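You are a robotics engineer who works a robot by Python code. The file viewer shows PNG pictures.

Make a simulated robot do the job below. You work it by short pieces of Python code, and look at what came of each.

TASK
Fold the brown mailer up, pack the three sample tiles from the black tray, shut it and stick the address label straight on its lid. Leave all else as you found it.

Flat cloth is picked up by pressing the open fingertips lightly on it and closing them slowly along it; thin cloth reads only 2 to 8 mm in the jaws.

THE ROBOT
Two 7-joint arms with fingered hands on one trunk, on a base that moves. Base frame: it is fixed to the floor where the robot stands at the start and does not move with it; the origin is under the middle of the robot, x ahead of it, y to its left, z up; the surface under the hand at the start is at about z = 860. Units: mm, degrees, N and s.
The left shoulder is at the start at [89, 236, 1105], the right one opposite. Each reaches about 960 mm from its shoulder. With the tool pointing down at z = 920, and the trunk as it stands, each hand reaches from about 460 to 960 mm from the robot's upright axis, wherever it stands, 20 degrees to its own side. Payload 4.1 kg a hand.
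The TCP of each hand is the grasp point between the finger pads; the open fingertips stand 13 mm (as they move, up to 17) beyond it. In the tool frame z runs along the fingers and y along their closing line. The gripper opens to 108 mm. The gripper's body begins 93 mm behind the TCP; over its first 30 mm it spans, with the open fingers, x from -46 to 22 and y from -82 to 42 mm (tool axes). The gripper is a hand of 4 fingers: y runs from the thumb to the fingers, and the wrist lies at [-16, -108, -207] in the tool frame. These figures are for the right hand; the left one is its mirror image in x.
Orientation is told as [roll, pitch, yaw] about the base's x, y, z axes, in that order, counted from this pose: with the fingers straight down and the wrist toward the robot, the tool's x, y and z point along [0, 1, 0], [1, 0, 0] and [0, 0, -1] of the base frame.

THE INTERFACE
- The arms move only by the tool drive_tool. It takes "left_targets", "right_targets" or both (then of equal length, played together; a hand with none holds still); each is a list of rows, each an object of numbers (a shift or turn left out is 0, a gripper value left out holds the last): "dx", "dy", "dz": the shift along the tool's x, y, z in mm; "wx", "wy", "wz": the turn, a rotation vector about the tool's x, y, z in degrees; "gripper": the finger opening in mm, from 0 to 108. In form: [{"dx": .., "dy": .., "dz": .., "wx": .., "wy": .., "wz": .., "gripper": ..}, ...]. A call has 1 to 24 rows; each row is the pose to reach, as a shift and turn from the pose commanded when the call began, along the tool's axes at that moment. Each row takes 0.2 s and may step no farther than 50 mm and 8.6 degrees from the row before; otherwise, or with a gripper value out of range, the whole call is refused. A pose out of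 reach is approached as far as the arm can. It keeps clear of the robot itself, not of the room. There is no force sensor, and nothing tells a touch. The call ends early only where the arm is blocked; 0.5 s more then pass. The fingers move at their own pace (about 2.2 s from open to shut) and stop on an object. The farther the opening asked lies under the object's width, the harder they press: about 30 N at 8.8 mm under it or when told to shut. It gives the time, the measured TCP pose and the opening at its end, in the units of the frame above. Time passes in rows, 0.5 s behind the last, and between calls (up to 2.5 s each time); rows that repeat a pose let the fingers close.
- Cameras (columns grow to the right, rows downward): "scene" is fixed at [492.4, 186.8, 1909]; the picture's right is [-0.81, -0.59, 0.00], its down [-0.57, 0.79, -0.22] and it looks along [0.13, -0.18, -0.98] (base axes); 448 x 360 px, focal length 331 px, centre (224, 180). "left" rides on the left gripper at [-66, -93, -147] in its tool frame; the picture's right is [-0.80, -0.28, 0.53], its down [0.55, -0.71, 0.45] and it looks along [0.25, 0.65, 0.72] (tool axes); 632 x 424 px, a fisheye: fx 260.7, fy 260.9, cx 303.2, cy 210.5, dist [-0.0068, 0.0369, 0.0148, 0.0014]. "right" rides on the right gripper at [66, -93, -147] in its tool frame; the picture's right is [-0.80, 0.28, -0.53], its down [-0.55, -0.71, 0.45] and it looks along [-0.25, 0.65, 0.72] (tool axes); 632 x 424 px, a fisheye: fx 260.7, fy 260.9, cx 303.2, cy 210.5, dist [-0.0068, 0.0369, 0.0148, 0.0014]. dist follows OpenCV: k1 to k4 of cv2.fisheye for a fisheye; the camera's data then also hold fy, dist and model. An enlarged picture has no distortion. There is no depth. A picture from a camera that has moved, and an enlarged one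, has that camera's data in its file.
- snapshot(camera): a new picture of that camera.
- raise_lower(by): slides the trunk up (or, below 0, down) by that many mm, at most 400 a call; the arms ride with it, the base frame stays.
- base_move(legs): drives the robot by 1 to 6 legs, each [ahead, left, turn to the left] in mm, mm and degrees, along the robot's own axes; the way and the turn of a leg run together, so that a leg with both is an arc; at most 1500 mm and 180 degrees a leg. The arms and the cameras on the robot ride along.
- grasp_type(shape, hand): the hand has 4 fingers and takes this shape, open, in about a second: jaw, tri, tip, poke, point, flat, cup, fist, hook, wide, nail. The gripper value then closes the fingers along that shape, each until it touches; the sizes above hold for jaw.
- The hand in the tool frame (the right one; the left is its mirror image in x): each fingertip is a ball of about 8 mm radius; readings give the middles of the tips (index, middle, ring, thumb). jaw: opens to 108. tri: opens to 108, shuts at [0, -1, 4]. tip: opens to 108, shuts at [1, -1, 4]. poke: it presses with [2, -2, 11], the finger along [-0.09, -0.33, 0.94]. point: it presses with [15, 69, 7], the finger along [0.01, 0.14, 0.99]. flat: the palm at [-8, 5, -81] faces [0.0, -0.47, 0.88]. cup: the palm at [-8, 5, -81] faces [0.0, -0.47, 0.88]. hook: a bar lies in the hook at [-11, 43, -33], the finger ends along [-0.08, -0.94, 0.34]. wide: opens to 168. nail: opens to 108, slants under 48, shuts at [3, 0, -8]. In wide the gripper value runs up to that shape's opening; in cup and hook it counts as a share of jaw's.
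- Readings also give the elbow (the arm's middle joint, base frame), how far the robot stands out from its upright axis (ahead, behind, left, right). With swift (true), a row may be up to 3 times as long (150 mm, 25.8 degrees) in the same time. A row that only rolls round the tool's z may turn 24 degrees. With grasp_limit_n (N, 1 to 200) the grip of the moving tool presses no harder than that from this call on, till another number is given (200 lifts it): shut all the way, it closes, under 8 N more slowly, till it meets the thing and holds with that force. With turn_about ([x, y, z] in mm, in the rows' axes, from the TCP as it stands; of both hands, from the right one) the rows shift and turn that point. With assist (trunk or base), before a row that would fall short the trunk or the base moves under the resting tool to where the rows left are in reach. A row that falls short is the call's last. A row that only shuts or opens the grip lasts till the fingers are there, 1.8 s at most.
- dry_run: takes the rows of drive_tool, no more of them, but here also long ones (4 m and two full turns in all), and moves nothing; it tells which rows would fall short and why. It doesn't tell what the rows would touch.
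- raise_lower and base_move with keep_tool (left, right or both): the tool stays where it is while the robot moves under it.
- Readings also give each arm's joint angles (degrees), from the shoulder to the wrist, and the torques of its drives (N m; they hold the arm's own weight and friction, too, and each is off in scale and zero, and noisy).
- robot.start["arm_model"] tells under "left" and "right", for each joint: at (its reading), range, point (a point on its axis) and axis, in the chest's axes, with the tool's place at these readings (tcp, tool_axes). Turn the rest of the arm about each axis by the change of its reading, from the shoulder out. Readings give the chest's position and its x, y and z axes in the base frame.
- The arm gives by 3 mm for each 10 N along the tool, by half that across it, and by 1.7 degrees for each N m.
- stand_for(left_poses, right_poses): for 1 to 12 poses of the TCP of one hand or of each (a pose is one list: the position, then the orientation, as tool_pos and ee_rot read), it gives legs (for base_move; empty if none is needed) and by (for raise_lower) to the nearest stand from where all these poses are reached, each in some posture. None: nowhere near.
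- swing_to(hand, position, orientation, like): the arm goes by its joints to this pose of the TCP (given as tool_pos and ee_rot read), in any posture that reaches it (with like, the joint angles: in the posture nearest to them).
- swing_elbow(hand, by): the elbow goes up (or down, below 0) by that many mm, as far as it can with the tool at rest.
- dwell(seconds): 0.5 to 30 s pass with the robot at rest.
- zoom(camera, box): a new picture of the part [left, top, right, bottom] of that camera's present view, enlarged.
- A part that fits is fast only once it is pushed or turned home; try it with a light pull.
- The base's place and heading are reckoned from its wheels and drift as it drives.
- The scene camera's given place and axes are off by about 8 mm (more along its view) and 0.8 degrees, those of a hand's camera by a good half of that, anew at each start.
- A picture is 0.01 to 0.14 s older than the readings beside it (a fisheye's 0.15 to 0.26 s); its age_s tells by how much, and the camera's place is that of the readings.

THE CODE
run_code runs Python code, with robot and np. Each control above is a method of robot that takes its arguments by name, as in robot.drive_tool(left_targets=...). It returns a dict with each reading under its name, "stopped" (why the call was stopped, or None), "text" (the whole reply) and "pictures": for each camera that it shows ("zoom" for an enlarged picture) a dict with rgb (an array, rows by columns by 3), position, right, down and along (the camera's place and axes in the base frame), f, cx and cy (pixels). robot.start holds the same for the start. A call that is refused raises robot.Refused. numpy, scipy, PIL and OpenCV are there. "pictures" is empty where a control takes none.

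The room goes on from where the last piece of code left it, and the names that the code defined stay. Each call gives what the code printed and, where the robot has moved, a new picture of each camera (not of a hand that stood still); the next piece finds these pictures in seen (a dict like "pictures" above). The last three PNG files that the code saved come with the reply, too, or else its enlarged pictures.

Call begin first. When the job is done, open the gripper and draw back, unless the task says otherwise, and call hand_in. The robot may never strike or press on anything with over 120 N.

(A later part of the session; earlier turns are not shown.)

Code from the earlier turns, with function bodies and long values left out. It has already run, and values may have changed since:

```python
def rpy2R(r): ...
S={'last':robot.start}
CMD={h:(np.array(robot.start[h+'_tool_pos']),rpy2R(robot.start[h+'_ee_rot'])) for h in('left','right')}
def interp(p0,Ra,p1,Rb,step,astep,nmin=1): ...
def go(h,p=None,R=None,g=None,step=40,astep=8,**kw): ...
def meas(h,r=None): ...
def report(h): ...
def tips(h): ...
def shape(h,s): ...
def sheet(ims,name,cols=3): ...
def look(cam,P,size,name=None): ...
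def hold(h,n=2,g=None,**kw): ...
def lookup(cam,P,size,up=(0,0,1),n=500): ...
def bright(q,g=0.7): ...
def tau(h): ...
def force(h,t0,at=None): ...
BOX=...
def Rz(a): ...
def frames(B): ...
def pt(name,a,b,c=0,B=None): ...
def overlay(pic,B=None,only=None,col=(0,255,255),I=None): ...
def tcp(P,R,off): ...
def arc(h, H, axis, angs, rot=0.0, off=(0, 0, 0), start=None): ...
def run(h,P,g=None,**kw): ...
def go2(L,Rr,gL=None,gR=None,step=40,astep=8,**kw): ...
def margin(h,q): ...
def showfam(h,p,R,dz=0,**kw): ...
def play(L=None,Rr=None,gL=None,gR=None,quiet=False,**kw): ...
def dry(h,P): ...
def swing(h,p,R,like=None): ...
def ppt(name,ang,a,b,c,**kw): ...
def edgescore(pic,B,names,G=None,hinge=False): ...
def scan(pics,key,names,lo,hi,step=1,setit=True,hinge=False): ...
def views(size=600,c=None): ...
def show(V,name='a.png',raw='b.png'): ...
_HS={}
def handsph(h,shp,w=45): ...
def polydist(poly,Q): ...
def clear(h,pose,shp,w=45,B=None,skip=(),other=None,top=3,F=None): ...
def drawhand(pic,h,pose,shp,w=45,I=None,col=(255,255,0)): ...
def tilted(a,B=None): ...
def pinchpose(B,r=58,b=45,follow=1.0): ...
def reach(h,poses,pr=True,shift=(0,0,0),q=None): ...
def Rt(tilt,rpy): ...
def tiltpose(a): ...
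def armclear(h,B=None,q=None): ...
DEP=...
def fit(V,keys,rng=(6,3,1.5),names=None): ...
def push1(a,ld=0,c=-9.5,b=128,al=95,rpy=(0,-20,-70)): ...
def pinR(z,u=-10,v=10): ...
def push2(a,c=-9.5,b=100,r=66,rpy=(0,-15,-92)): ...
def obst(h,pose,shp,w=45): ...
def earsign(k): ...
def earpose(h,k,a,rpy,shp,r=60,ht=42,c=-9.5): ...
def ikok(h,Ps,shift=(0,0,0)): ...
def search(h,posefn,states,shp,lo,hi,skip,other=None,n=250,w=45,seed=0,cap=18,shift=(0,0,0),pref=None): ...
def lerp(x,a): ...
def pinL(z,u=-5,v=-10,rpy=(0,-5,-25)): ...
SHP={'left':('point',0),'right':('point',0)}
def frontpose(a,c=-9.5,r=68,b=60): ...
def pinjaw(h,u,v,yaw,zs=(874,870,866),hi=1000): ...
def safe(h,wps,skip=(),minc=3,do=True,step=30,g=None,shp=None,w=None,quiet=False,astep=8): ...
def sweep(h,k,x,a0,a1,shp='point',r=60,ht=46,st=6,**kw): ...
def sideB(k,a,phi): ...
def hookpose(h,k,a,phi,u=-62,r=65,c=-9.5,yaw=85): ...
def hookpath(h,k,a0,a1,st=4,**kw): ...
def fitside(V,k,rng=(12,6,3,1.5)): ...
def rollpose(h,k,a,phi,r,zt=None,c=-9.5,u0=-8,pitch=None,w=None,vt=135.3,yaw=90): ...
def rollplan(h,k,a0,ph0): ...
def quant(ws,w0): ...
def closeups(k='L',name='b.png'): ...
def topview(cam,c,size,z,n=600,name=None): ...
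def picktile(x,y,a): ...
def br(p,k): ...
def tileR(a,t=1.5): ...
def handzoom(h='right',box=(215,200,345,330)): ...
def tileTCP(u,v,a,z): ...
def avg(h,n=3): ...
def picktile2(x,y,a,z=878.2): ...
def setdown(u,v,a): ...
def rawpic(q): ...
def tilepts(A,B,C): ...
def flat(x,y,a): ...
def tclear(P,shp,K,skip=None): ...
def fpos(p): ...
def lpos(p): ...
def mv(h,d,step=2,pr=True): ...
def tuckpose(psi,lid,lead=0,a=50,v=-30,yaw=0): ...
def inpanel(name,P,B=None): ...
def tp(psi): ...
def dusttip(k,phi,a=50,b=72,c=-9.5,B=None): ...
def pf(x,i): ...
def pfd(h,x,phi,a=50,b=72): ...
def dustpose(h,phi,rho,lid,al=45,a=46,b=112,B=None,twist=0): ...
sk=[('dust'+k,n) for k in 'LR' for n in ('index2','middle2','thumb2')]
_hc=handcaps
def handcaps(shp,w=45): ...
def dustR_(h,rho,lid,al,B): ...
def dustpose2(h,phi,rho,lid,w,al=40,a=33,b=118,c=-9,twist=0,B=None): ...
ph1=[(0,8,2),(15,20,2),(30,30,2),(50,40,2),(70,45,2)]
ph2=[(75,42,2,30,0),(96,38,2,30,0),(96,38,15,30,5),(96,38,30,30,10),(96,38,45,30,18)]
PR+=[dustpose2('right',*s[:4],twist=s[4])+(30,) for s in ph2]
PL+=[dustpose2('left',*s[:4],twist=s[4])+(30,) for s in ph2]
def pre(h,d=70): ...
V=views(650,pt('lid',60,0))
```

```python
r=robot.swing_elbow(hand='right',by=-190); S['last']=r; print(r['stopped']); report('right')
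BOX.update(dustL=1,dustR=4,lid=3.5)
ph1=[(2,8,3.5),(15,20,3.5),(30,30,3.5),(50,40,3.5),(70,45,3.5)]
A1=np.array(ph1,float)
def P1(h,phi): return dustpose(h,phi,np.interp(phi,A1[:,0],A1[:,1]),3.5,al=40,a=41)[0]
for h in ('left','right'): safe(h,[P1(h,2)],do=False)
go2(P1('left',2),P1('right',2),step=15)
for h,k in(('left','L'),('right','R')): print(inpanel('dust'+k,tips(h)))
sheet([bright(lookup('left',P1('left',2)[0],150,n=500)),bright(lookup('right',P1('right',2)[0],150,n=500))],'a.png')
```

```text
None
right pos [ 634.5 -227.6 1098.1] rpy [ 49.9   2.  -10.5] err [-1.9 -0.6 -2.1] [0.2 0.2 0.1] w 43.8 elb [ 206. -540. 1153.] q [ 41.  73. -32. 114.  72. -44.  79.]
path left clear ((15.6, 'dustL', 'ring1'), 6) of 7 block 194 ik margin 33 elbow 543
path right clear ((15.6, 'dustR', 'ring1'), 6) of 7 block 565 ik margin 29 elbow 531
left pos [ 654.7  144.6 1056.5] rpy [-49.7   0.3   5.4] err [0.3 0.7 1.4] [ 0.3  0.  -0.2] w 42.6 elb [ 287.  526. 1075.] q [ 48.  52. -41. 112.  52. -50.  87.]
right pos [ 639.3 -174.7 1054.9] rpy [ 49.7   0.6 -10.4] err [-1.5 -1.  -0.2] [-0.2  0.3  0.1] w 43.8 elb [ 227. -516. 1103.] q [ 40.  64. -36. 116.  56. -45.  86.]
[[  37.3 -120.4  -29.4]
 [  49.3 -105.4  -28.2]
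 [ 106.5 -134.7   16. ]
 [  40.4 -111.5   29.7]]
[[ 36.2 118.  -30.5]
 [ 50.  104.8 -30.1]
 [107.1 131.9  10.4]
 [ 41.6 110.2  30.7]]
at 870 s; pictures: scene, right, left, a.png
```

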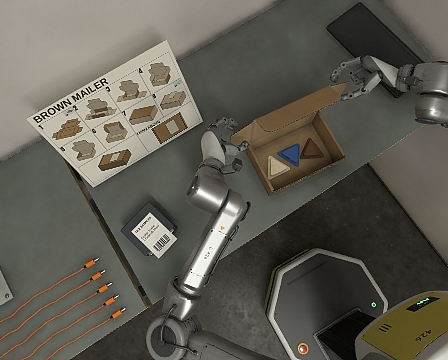

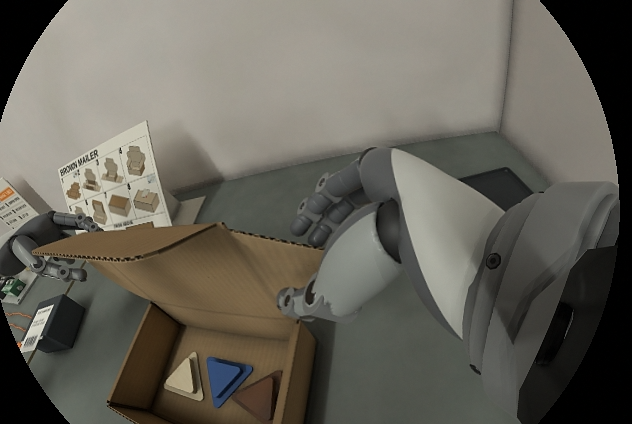

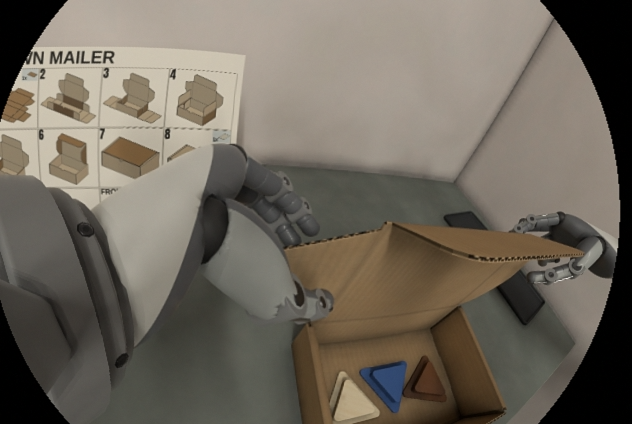

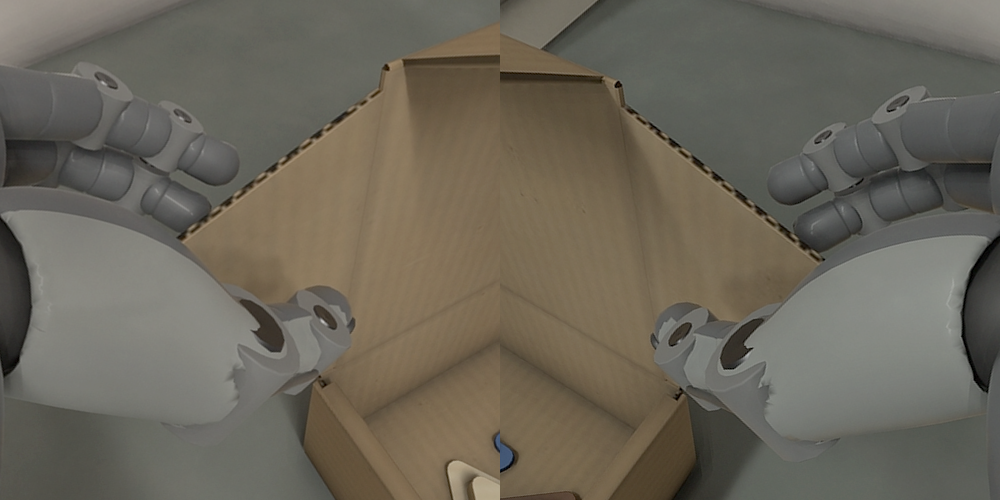

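```python
play([CMD['left']]*6,[CMD['right']]*6,0,0,grasp_limit_n=20); SHP['left']=('tri',2); SHP['right']=('tri',2)
tL,tR=tau('left'),tau('right')
def state(keys=('lid','dustL','dustR','x','y','th','lid','dustL','dustR'),rng=(8,3,1.5),name='a.png',size=600):
    V=views(size,pt('lid',70,0)); DEP.update(dustL=['dustL'],dustR=['dustR']); fit(V,list(keys),rng=rng)
    sheet([overlay(v) for v in V],name,cols=3); return V
ps=np.arange(7,43,5); play([P1('left',p) for p in ps],[P1('right',p) for p in ps]); print(force('left',tL),force('right',tR))
BOX.update(dustL=36,dustR=36); V=state()
for h,k in(('left','L'),('right','R')): print(inpanel('dust'+k,tips(h)))
```

```text
left pos [ 654.9  144.5 1056.4] rpy [-49.7   0.2   5.4] err [0.4 0.5 1.3] [ 0.3 -0.1 -0.2] w 0.0 elb [ 287.  526. 1075.] q [ 48.  52. -41. 112.  52. -50.  87.]
right pos [ 638.9 -174.5 1055.2] rpy [ 49.6   0.6 -10.4] err [-1.9 -0.8  0.1] [-0.3  0.4  0.1] w 0.0 elb [ 227. -516. 1103.] q [ 40.  64. -35. 116.  56. -45.  86.]
left pos [ 627.9  138.4 1056.4] rpy [-49.8   0.1  33.9] err [1.2 4.  1.2] [ 0.1 -0.1  0.3] w 0.0 elb [ 283.  475. 1021.] q [ 43.  41. -42. 124.  16. -79. 119.]
right pos [ 611.9 -165.2 1055.3] rpy [ 50.    0.2 -39. ] err [-2.1 -3.4  0.1] [ 0.1 -0.1 -0.6] w 0.0 elb [ 229. -472. 1033.] q [ 34.  53. -35. 129.  19. -76. 121.]
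[ 0.4 11.2  1.5] [ 2.1 -9.6  2.2]
{'lid': 1.6, 'dustL': 38.3, 'dustR': 46.6, 'x': 552.0, 'y': -15.0, 'th': -1.7}
[[  33.3 -121.   -12.4]
 [  46.2 -106.4  -14. ]
 [ 116.3 -138.1   -7.1]
 [  42.  -113.6   -0.8]]
[[ 32.5 118.   -7.9]
 [ 43.6 104.9  -9.1]
 [114.2 136.7 -11.3]
 [ 41.5 112.2   4.4]]
at 877 s; pictures: scene, right, left, a.png
```

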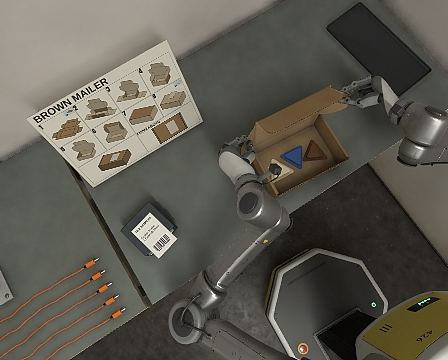

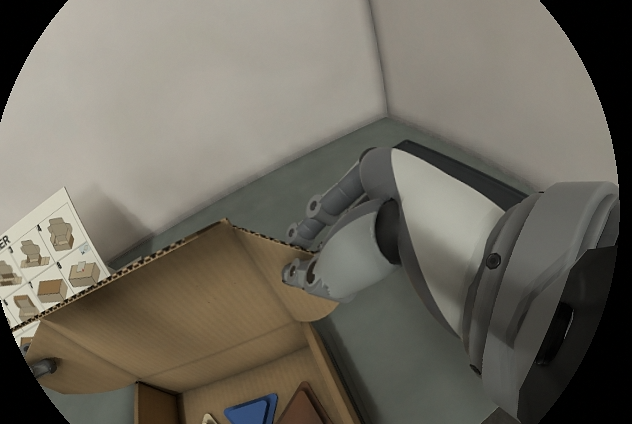

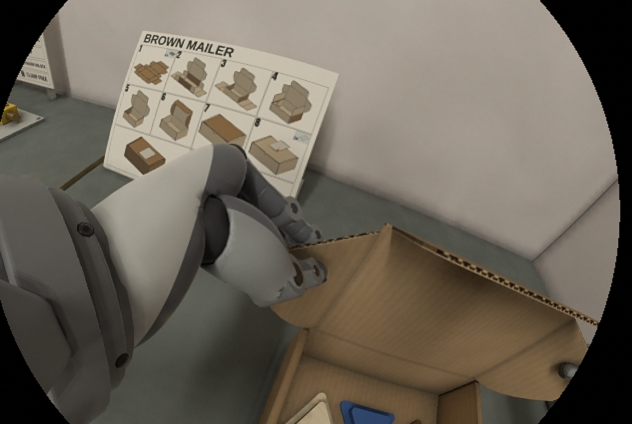

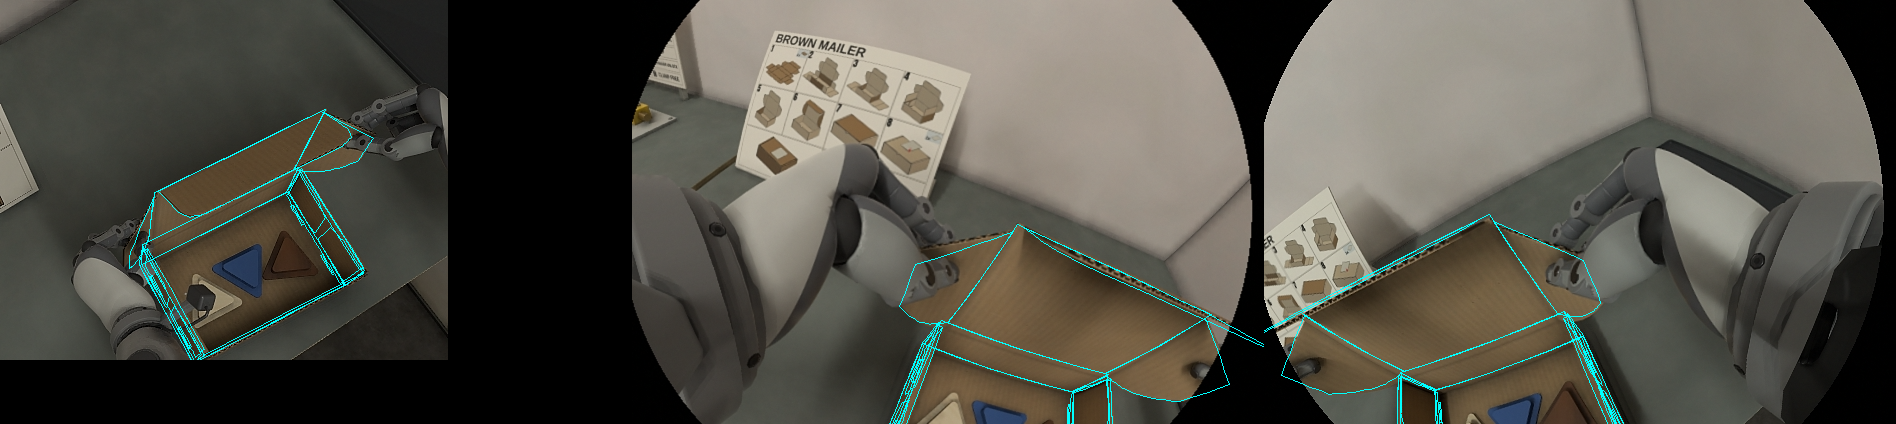

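```python
def pinchphi(h):
    k='L' if h=='left' else 'R'; T=tips(h); q=inpanel('dust'+k,(T[0]+T[1])/4+T[3]/2)[0]
    return BOX['dust'+k]+np.degrees(np.arctan2(q[2],q[0])),np.hypot(q[0],q[2]),abs(q[1])
print(pinchphi('left'),pinchphi('right'))
def movepinch(h,phi,rho,n):
    f0,a,b=pinchphi(h); e=meas(h)[0]-CMD[h][0]
    (p1,R1),_=dustpose(h,phi,rho,BOX['lid'],al=40,a=a,b=b); (p0,_),_=dustpose(h,f0,rho,BOX['lid'],al=40,a=a,b=b)
    return interp(CMD[h][0],CMD[h][1],CMD[h][0]+p1-p0,R1,1e9,1e9,n)
run('left',movepinch('left',46,50,5)); print(force('left',tL),force('right',tR))
BOX.update(dustL=44,dustR=44); V=state(keys=('lid','x','y','th','lid'),rng=(4,2,1))
print(pinchphi('left'),pinchphi('right'))
```

```text
(np.float64(28.58607919259783), np.float64(41.480023199604894), np.float64(113.66172898869513)) (np.float64(43.68003798762986), np.float64(39.82554142821246), np.float64(111.84124404988056))
left pos [ 614.2  130.9 1057.1] rpy [-48.6   1.2  48.8] err [-2.3  3.8  1.5] [-0.  -0.3  0.5] w 0.0 elb [ 308.  431. 1010.] q [ 46.  34. -46. 124.   7. -99. 129.]
[6.4 8.6 3. ] [ 0.  -7.2  2.7]
{'lid': 1.4, 'x': 550.5, 'y': -15.2, 'th': -1.3}
(np.float64(46.42948803983573), np.float64(42.03872873397645), np.float64(112.96820661850704)) (np.float64(43.8946792005973), np.float64(42.37268129141988), np.float64(111.96425677978968))
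at 879 s; pictures: scene, left, a.png
```

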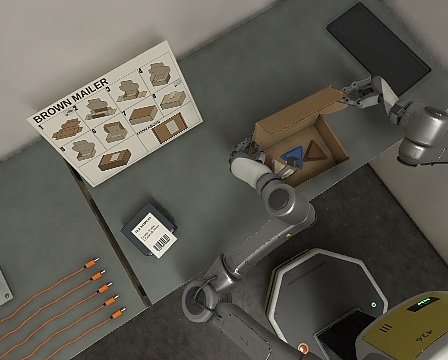

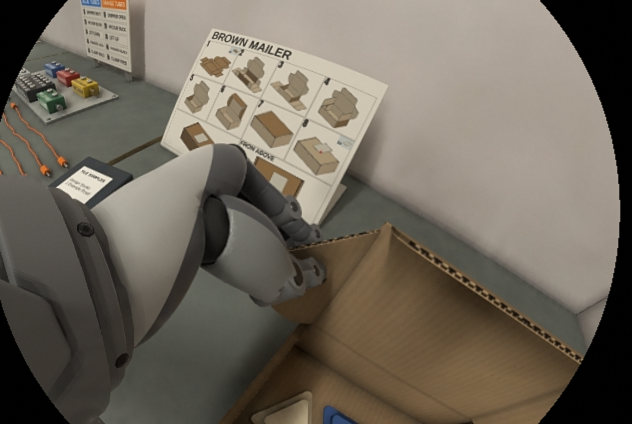

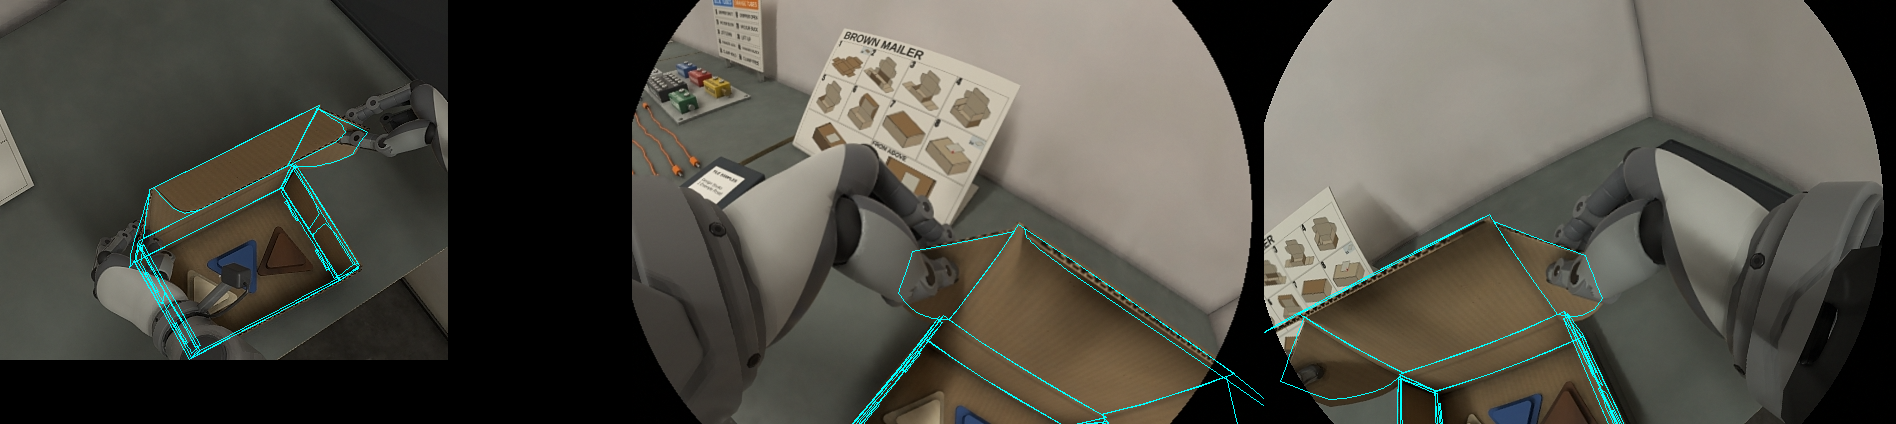

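```python
for phi,rho,nm in ((62,48,'a.png'),(77,51,'b.png')):
    play(movepinch('left',phi,rho,5),movepinch('right',phi,rho,5)); print(force('left',tL),force('right',tR))
    BOX.update(dustL=phi,dustR=phi); V=state(keys=('lid','x','y','th','lid'),rng=(4,2,1),name=nm)
    a_,b_=pinchphi('left'),pinchphi('right'); print(a_,b_)
    if abs(a_[0]-b_[0])>12: break
```

```text
left pos [ 607.4  122.6 1057.9] rpy [-48.6   1.5  47.7] err [-2.2  4.6  2. ] [-0.2 -0.4  1. ] w 0.0 elb [ 313.  426. 1007.] q [ 46.  33. -46. 125.   7. -99. 129.]
right pos [ 605.4 -154.5 1056.9] rpy [ 48.4   1.4 -49.8] err [-0.8 -3.5  1.3] [-0.  -0.3 -0.5] w 0.0 elb [ 261. -440. 1025.] q [ 39.  47. -39. 130.  13. -93. 129.]
[ 5.7 11.6  2.8] [  1.2 -11.6   0.8]
{'lid': 1.1, 'x': 551.3, 'y': -14.2, 'th': -1.0}
(np.float64(64.5749984595921), np.float64(41.90614535198525), np.float64(114.5655388408859)) (np.float64(61.9137517032012), np.float64(41.07806245888269), np.float64(112.72828968534498))
left pos [ 606.7  116.5 1058.3] rpy [-48.1   1.3  51.4] err [0.2 7.  2.3] [ 0.2 -0.4  1.4] w 0.0 elb [ 317.  409. 1005.] q [  47.   31.  -48.  124.    5. -104.  131.]
right pos [ 599.7 -146.8 1056.5] rpy [ 48.1   1.4 -53.3] err [-2.9 -6.   0.8] [-0.1 -0.3 -1.3] w 0.0 elb [ 272. -425. 1019.] q [ 40.  44. -41. 131.  10. -98. 131.]
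[ 8.4 16.9  1. ] [  4.1 -18.8   1.3]
{'lid': 1.4, 'x': 551.8, 'y': -15.7, 'th': -1.0}
(np.float64(70.2399918749145), np.float64(40.592660044367314), np.float64(114.79140214205218)) (np.float64(76.30141234642349), np.float64(41.99700193728907), np.float64(112.68782293259632))
at 884 s; pictures: scene, right, left, a.png, b.png
```

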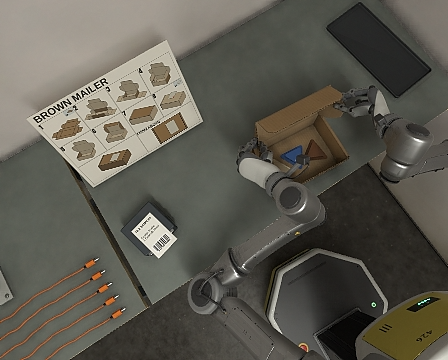

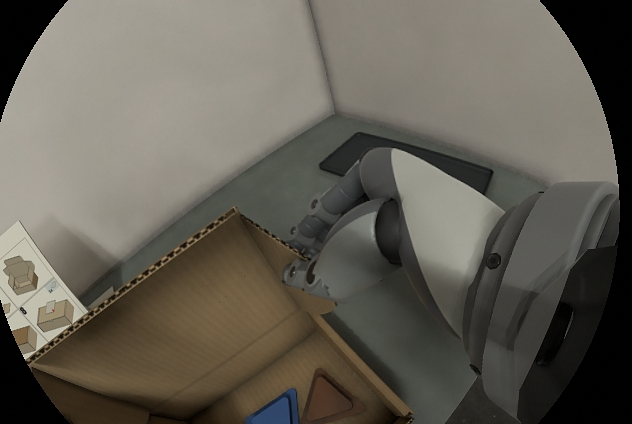

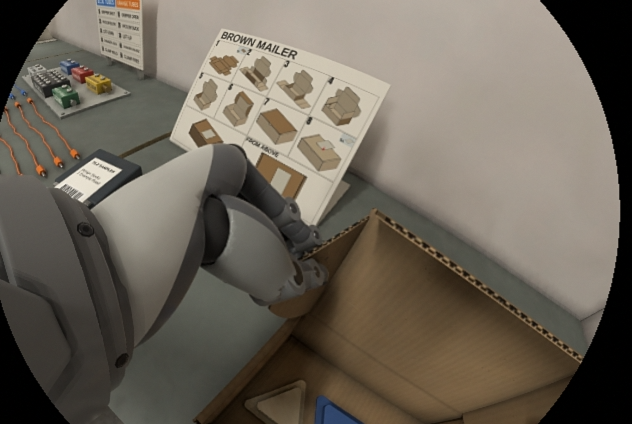

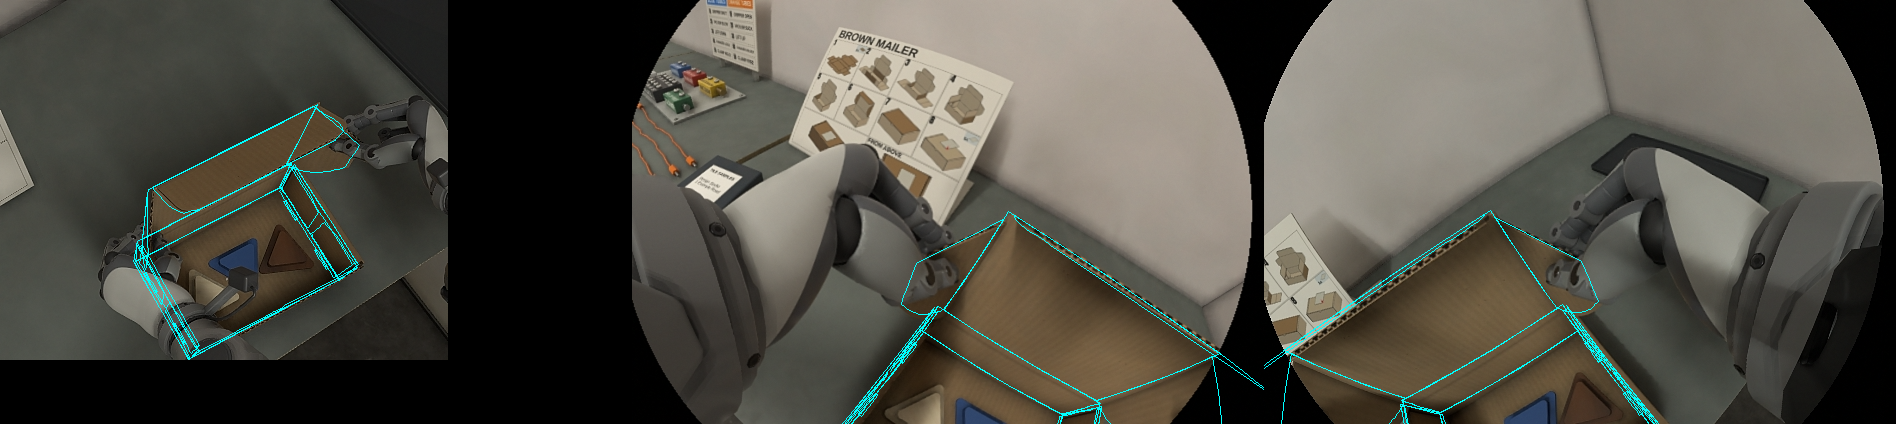

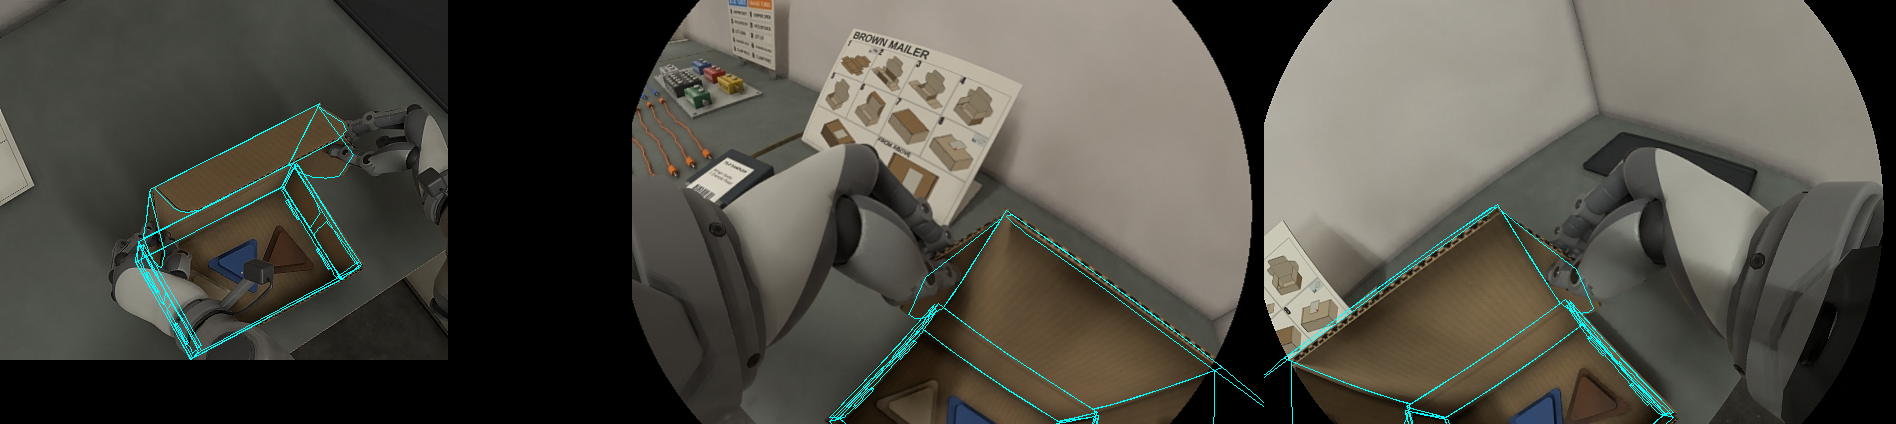

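```python
fit(V,['dustL','dustR'],rng=(8,3))
for h,k in(('left','L'),('right','R')): print(inpanel('dust'+k,tips(h)),S['last'][h+'_fingertips'])
def opening(h,ws,rho1):
    s=1 if h=='left' else -1
    p0,R0=CMD[h]; I0=p0+R0@np.array([-s*9.5,8,4.]); I0=I0+Rz(BOX['th'])@np.array([0,s*2.0,0]); R1=dustR_(h,rho1,BOX['lid'],40,BOX)
    Rs=[q[1] for q in interp(p0,R0,p0,R1,1e9,1e9,len(ws))]
    return [(I0-R@np.array([-s*9.5,8+w/2,4.]),R) for w,R in zip(ws,Rs)]
ws=[5,10,15,20,25,30,35,40,40]
play(opening('left',ws,42),opening('right',ws,42),ws,ws); SHP['left']=('tri',40); SHP['right']=('tri',40); print(force('left',tL),force('right',tR))
V=state(rng=(6,3,1))
for h,k in(('left','L'),('right','R')): print(inpanel('dust'+k,tips(h)),S['last'][h+'_fingertips'])
```

```text
{'dustL': 73.2, 'dustR': 77.0}
[[  31.5 -119.8   -7.9]
 [  43.7 -108.9   -9.6]
 [ 111.5 -140.6  -26.6]
 [  43.5 -115.2    4.6]] [[-9.3, 6.0, 5.0], [6.8, 3.2, 2.8], [27.1, -4.9, -70.8], [-1.4, -9.9, 2.7]]
[[ 31.4 119.2  -5.4]
 [ 44.2 106.4  -8.2]
 [110.9 138.9 -30.2]
 [ 46.2 112.6   5.8]] [[11.2, 5.4, 5.3], [-6.8, 2.6, 3.7], [-26.7, -5.3, -70.7], [0.5, -10.9, 2.8]]
left pos [ 591.5  101.1 1057.9] rpy [-48.3   1.4  41.2] err [-0.1  0.9  1.3] [ 0.3 -0.3  0.2] w 44.6 elb [ 309.  430. 1007.] q [ 46.  34. -47. 128.  10. -96. 126.]
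right pos [ 585.9 -130.8 1056.8] rpy [ 48.5   1.8 -43.4] err [-2.2  0.3  0.5] [ 0.1 -0.1 -0.4] w 43.6 elb [ 259. -444. 1024.] q [ 38.  48. -39. 133.  16. -90. 126.]
[6.8 4.8 2.3] [ 1.6 -5.1  3.4]
{'lid': 2.9, 'dustL': 76.9, 'dustR': 75.2, 'x': 552.8, 'y': -16.2, 'th': -0.6}
[[  24.2 -120.2  -12. ]
 [  35.8 -107.3  -16.4]
 [ 106.4 -135.8  -19.9]
 [  66.2 -112.7   33.6]] [[-9.4, 32.5, 4.2], [8.2, 29.5, 3.6], [26.3, -8.6, -59.8], [2.1, -28.9, 3.5]]
[[ 27.4 117.7  -7.6]
 [ 40.5 105.  -10.1]
 [109.8 134.3 -12.2]
 [ 67.1 112.3  40. ]] [[8.4, 32.5, 4.7], [-9.4, 27.8, 3.7], [-26.8, -8.2, -60.1], [-1.8, -28.9, 3.0]]
at 887 s; pictures: scene, right, left, a.png
```

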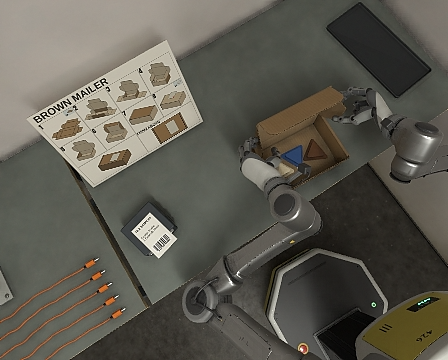

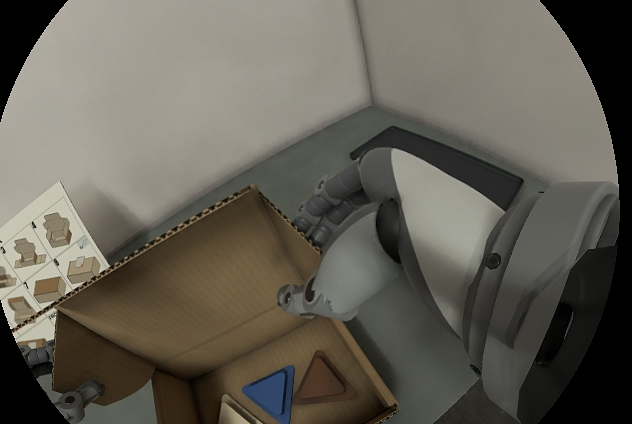

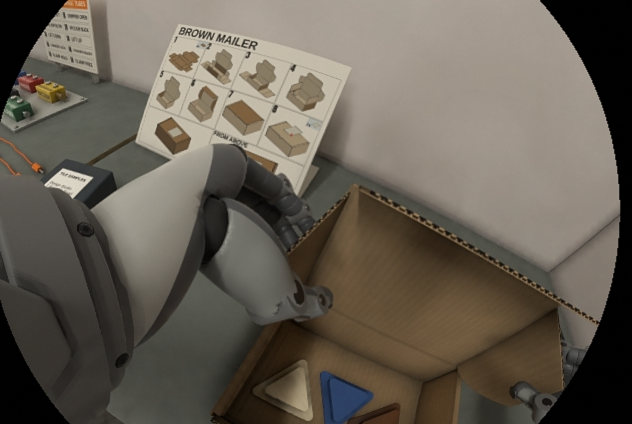

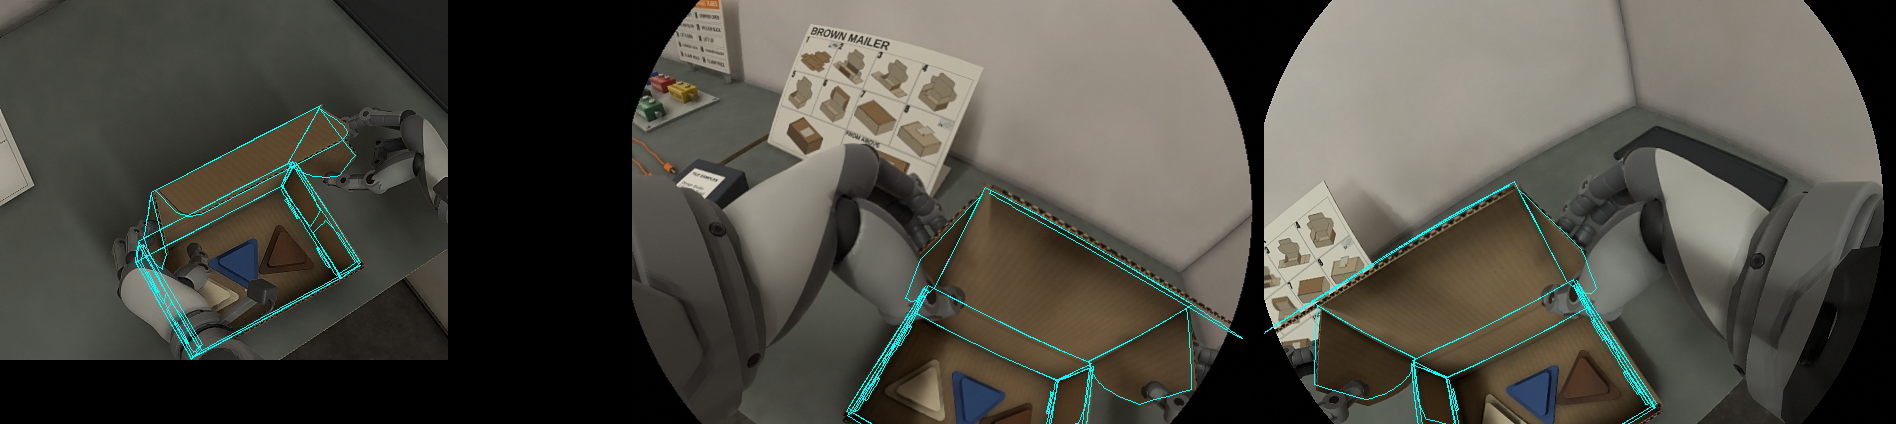

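```python
def squeeze(dl,dr,du=0,n=3):
    Q=Rz(BOX['th']); P={}
    for h,d in(('left',-dl),('right',dr)): P[h]=interp(CMD[h][0],CMD[h][1],CMD[h][0]+Q@np.array([du,d,0.]),CMD[h][1],1e9,1e9,n)
    play(P['left'],P['right'],quiet=True); print(force('left',tL),force('right',tR))
def ftips():
    for h,k in(('left','L'),('right','R')): print(k,inpanel('dust'+k,tips(h))[[0,1,3]].round(1).tolist())
squeeze(4.5,4.5,-1.5); BOX.update(dustL=85,dustR=85)
V=state(rng=(6,3,1)); ftips()
```

```text
[6.4 7.2 0.8] [ 3.7 -7.   2.5]
{'lid': 3.4, 'dustL': 82.0, 'dustR': 83.0, 'x': 552.5, 'y': -17.5, 'th': -0.6}
L [[26.9, -119.1, -9.5], [36.8, -106.3, -16.4], [69.0, -113.3, 28.4]]
R [[27.7, 118.0, -3.6], [38.1, 105.7, -11.6], [70.9, 113.3, 33.6]]
at 889 s; pictures: scene, right, a.png
```

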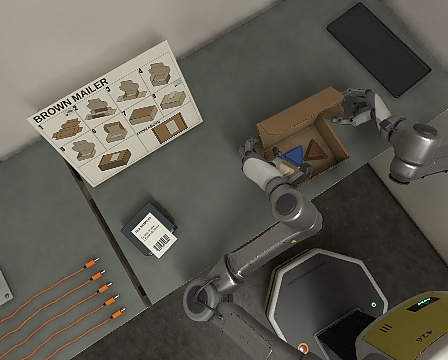

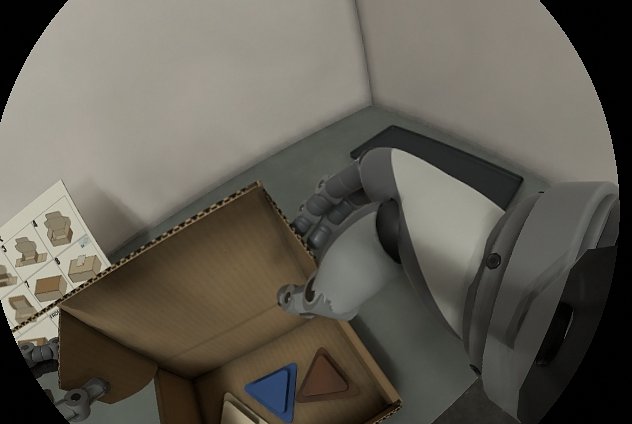

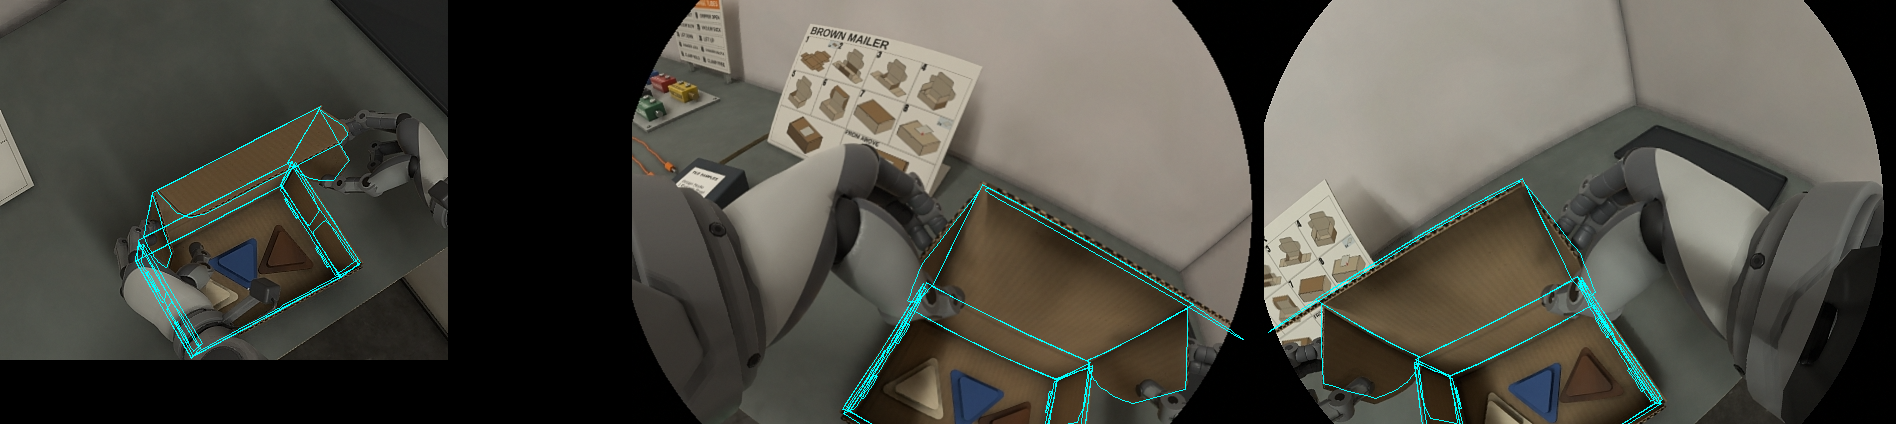

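```python
squeeze(4,4,-0.5); BOX.update(dustL=90,dustR=90)
def fineviews():
    robot.dwell(seconds=0.5)
    return [look('scene',pt('dustL',30,-70),260),look('scene',pt('dustR',30,70),260),look('left',pt('dustL',35,-70),200),look('right',pt('dustR',35,70),200),look('right',pt('dustL',35,-70),220),look('left',pt('dustR',35,70),220)]
def fine(name='a.png',rng=(5,2,1),keys=('x','y','th','lid','dustL','dustR')):
    V=fineviews(); fit(V,list(keys),rng=rng)
    for k,idx in(('dustL',(0,2,4)),('dustR',(1,3,5))):
        vals=BOX[k]+np.arange(-10,10.1,0.5); print(k,[float(vals[np.argmax([edgescore(V[i],BOX|{k:v},[k]) for v in vals])]) for i in idx])
    sheet([overlay(bright(v,0.8)).resize((500,int(500*v['rgb'].shape[0]/v['rgb'].shape[1]))) for v in V],name,cols=3); return V
V=fine(); ftips()
```

```text
[6.3 8.6 2.7] [-0.1 -8.8  3.3]
{'x': 545.5, 'y': -16.0, 'th': -0.1, 'lid': 0.9, 'dustL': 91.8, 'dustR': 92.2}
dustL [91.75, 88.75, 96.75]
dustR [91.75, 95.25, 92.75]
L [[22.0, -117.3, -7.9], [30.4, -104.7, -16.5], [70.2, -110.1, 22.0]]
R [[26.9, 117.1, -6.5], [34.9, 103.5, -15.4], [74.5, 109.5, 24.3]]
at 890 s; pictures: scene, right, a.png
```

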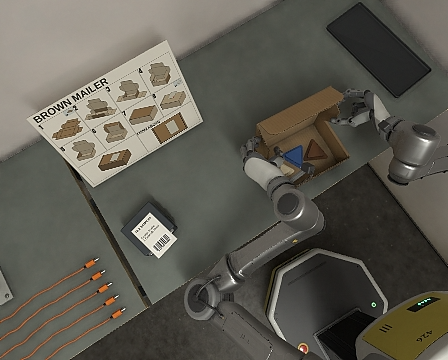

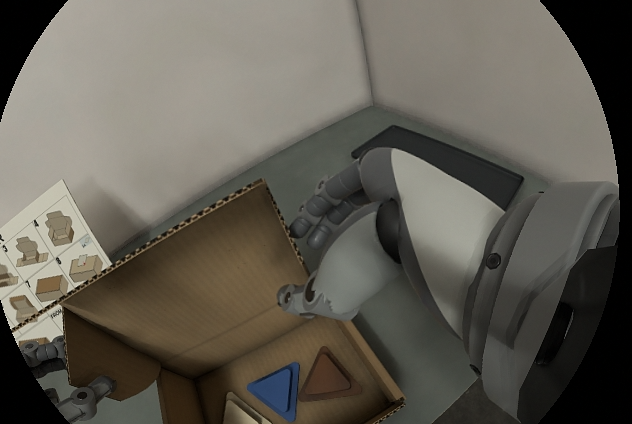

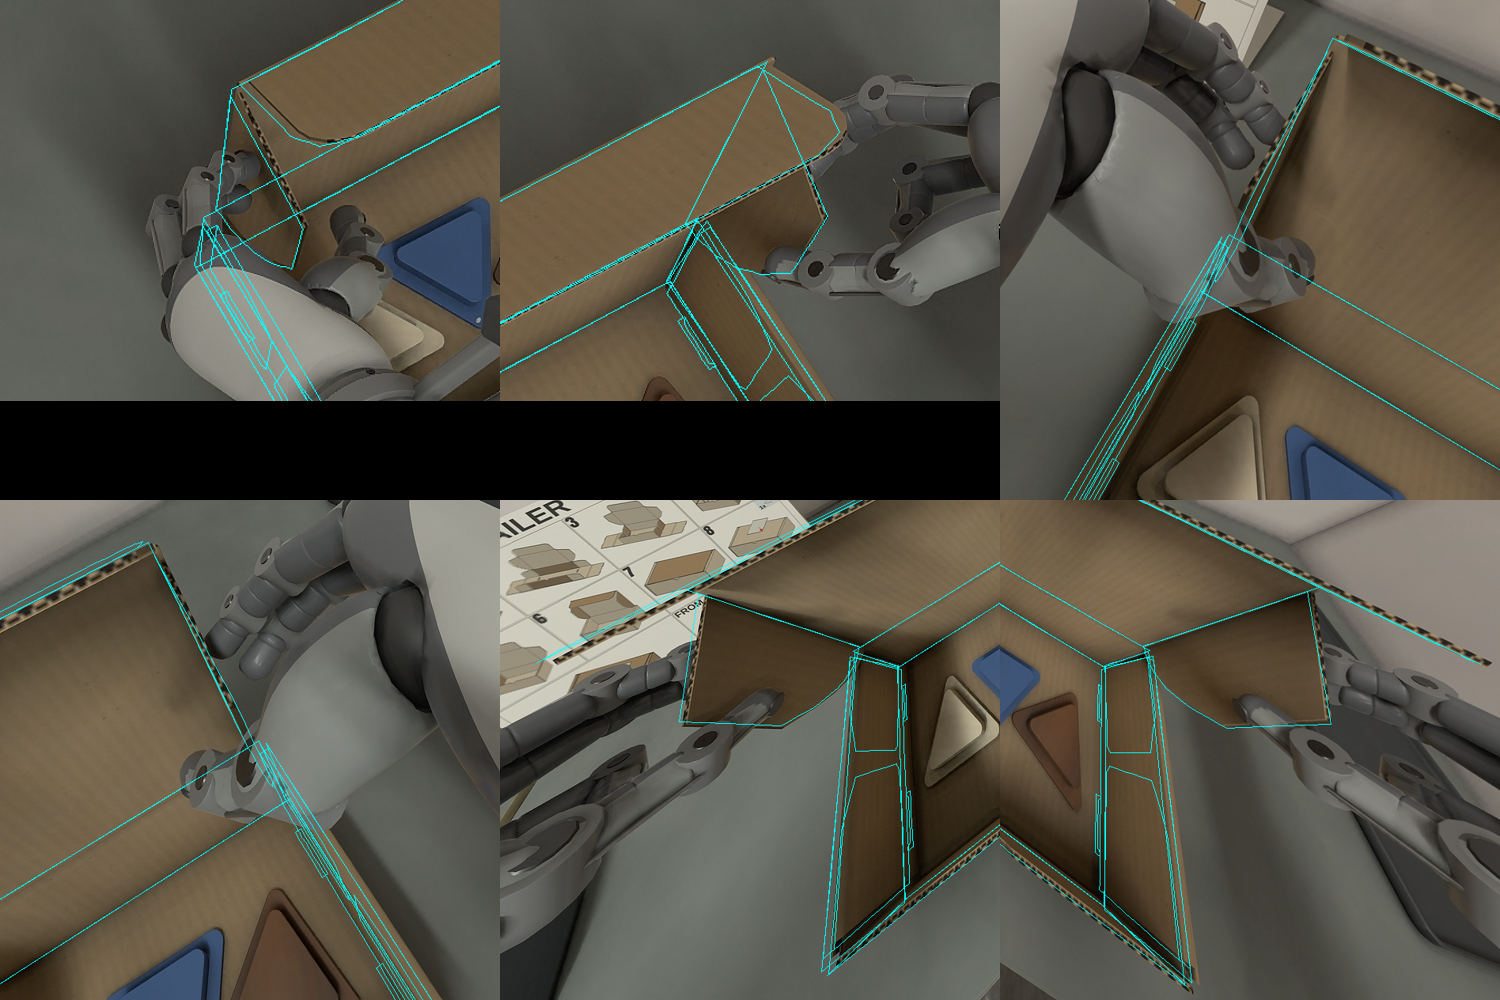

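```python
squeeze(1.0,0.3)
H=pt('lid',0,0); ax=-Rz(BOX['th'])[:,1]
st={h:CMD[h] for h in CMD}; IO={h:np.array(S['last'][h+'_fingertips'][0]) for h in CMD}
def lidarc(h,angs): return arc(h,H,ax,angs,rot=0.6,off=IO[h],start=st[h])
for h in CMD: reach(h,lidarc(h,[0,15,30,45,55]))
for a in (22,45,55):
    print(a,[clear(h,lidarc(h,[a])[0],'tri',42,B=BOX|dict(lid=BOX['lid']+a),skip=sk[:1]+sk[3:4],other=(lidarc(o,[a])[0],'tri',42)) for h,o in(('left','right'),('right','left'))])
angs=np.arange(2,23,2.); play(lidarc('left',angs),lidarc('right',angs)); print(force('left',tL),force('right',tR))
BOX.update(lid=BOX['lid']+18,back=89)
V=views(600,pt('lid',70,0)); fit(V,['lid','x','back','y','th','lid'],rng=(8,3))
V=fine(keys=('x','y','th','back','lid','dustL','dustR'),rng=(3,1.5)); ftips()
```

```text
[6.2 8.2 1.6] [ 2.1 -8.   2.5]
    left ok [ 46.  32. -47. 127.   9. -97. 127.] margin 17 j4 elb [ 313.  419. 1004.]
    left ok [ 41.  34. -54. 130.  -6. -93. 129.] margin 14 j4 elb [283. 433. 978.]
    left ok [ 35.  35. -60. 130. -23. -86. 133.] margin 14 j4 elb [248. 446. 952.]
    left ok [ 28.  35. -65. 126. -41. -79. 140.] margin 18 j4 elb [209. 457. 930.]
    left ok [ 25.  36. -67. 121. -52. -74. 146.] margin 23 j4 elb [188. 462. 920.]
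    right ok [ 39.  46. -40. 132.  15. -90. 126.] margin 12 j4 elb [ 266. -439. 1021.]
    right ok [ 31.  47. -44. 136.  -2. -85. 129.] margin 8 j4 elb [ 226. -448.  991.]
    right ok [ 23.  46. -48. 136. -20. -77. 132.] margin 8 j4 elb [ 178. -452.  959.]
    right ok [ 14.  44. -49. 130. -40. -66. 139.] margin 14 j4 elb [ 127. -451.  932.]
    right ok [  9.  43. -49. 125. -53. -58. 147.] margin 19 j4 elb [  96. -446.  918.]
22 [[(4.7, 'dustL', 'middle2'), (12.5, 'lid', 'index2'), (34.6, 'tuck', 'index1')], [(5.0, 'dustR', 'middle2'), (15.8, 'lid', 'index2'), (36.8, 'tuck', 'index1')]]
45 [[(4.7, 'dustL', 'middle2'), (12.3, 'lid', 'index2'), (26.1, 'tuck', 'thumb0')], [(5.1, 'dustR', 'middle2'), (15.7, 'lid', 'index2'), (28.5, 'tuck', 'thumb0')]]
55 [[(4.8, 'dustL', 'middle2'), (12.2, 'lid', 'index2'), (16.8, 'front', 'thumb1')], [(5.2, 'dustR', 'middle2'), (14.2, 'front', 'thumb1'), (15.6, 'lid', 'index2')]]
left pos [ 546.4   90.9 1036.2] rpy [-57.   -8.1  41.7] err [-1.3  0.1  0.4] [0.1 0.1 0.2] w 39.5 elb [265. 438. 967.] q [ 38.  34. -57. 131. -15. -90. 131.]
right pos [ 543.1 -122.1 1034.2] rpy [ 57.5  -7.8 -43.9] err [-1.6  0.1 -0.1] [ 0.1 -0.  -0.4] w 39.5 elb [ 202. -449.  975.] q [ 27.  46. -46. 137. -11. -82. 130.]
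[15.1  2.5  2.6] [12.  -3.7  3. ]
{'lid': 10.1, 'x': 535.3, 'back': 85.6, 'y': -22.8, 'th': 1.0}
{'x': 536.0, 'y': -22.8, 'th': 1.0, 'back': 85.6, 'lid': 10.1, 'dustL': 91.8, 'dustR': 96.4}
dustL [91.25, 91.75, 91.75]
dustR [100.375, 96.375, 97.375]
L [[39.1, -108.5, -10.2], [45.2, -94.8, -19.3], [86.3, -97.4, 18.2]]
R [[47.8, 107.0, -1.7], [53.3, 93.2, -11.8], [95.5, 96.0, 25.5]]
at 895 s; pictures: scene, right, left, a.png
```

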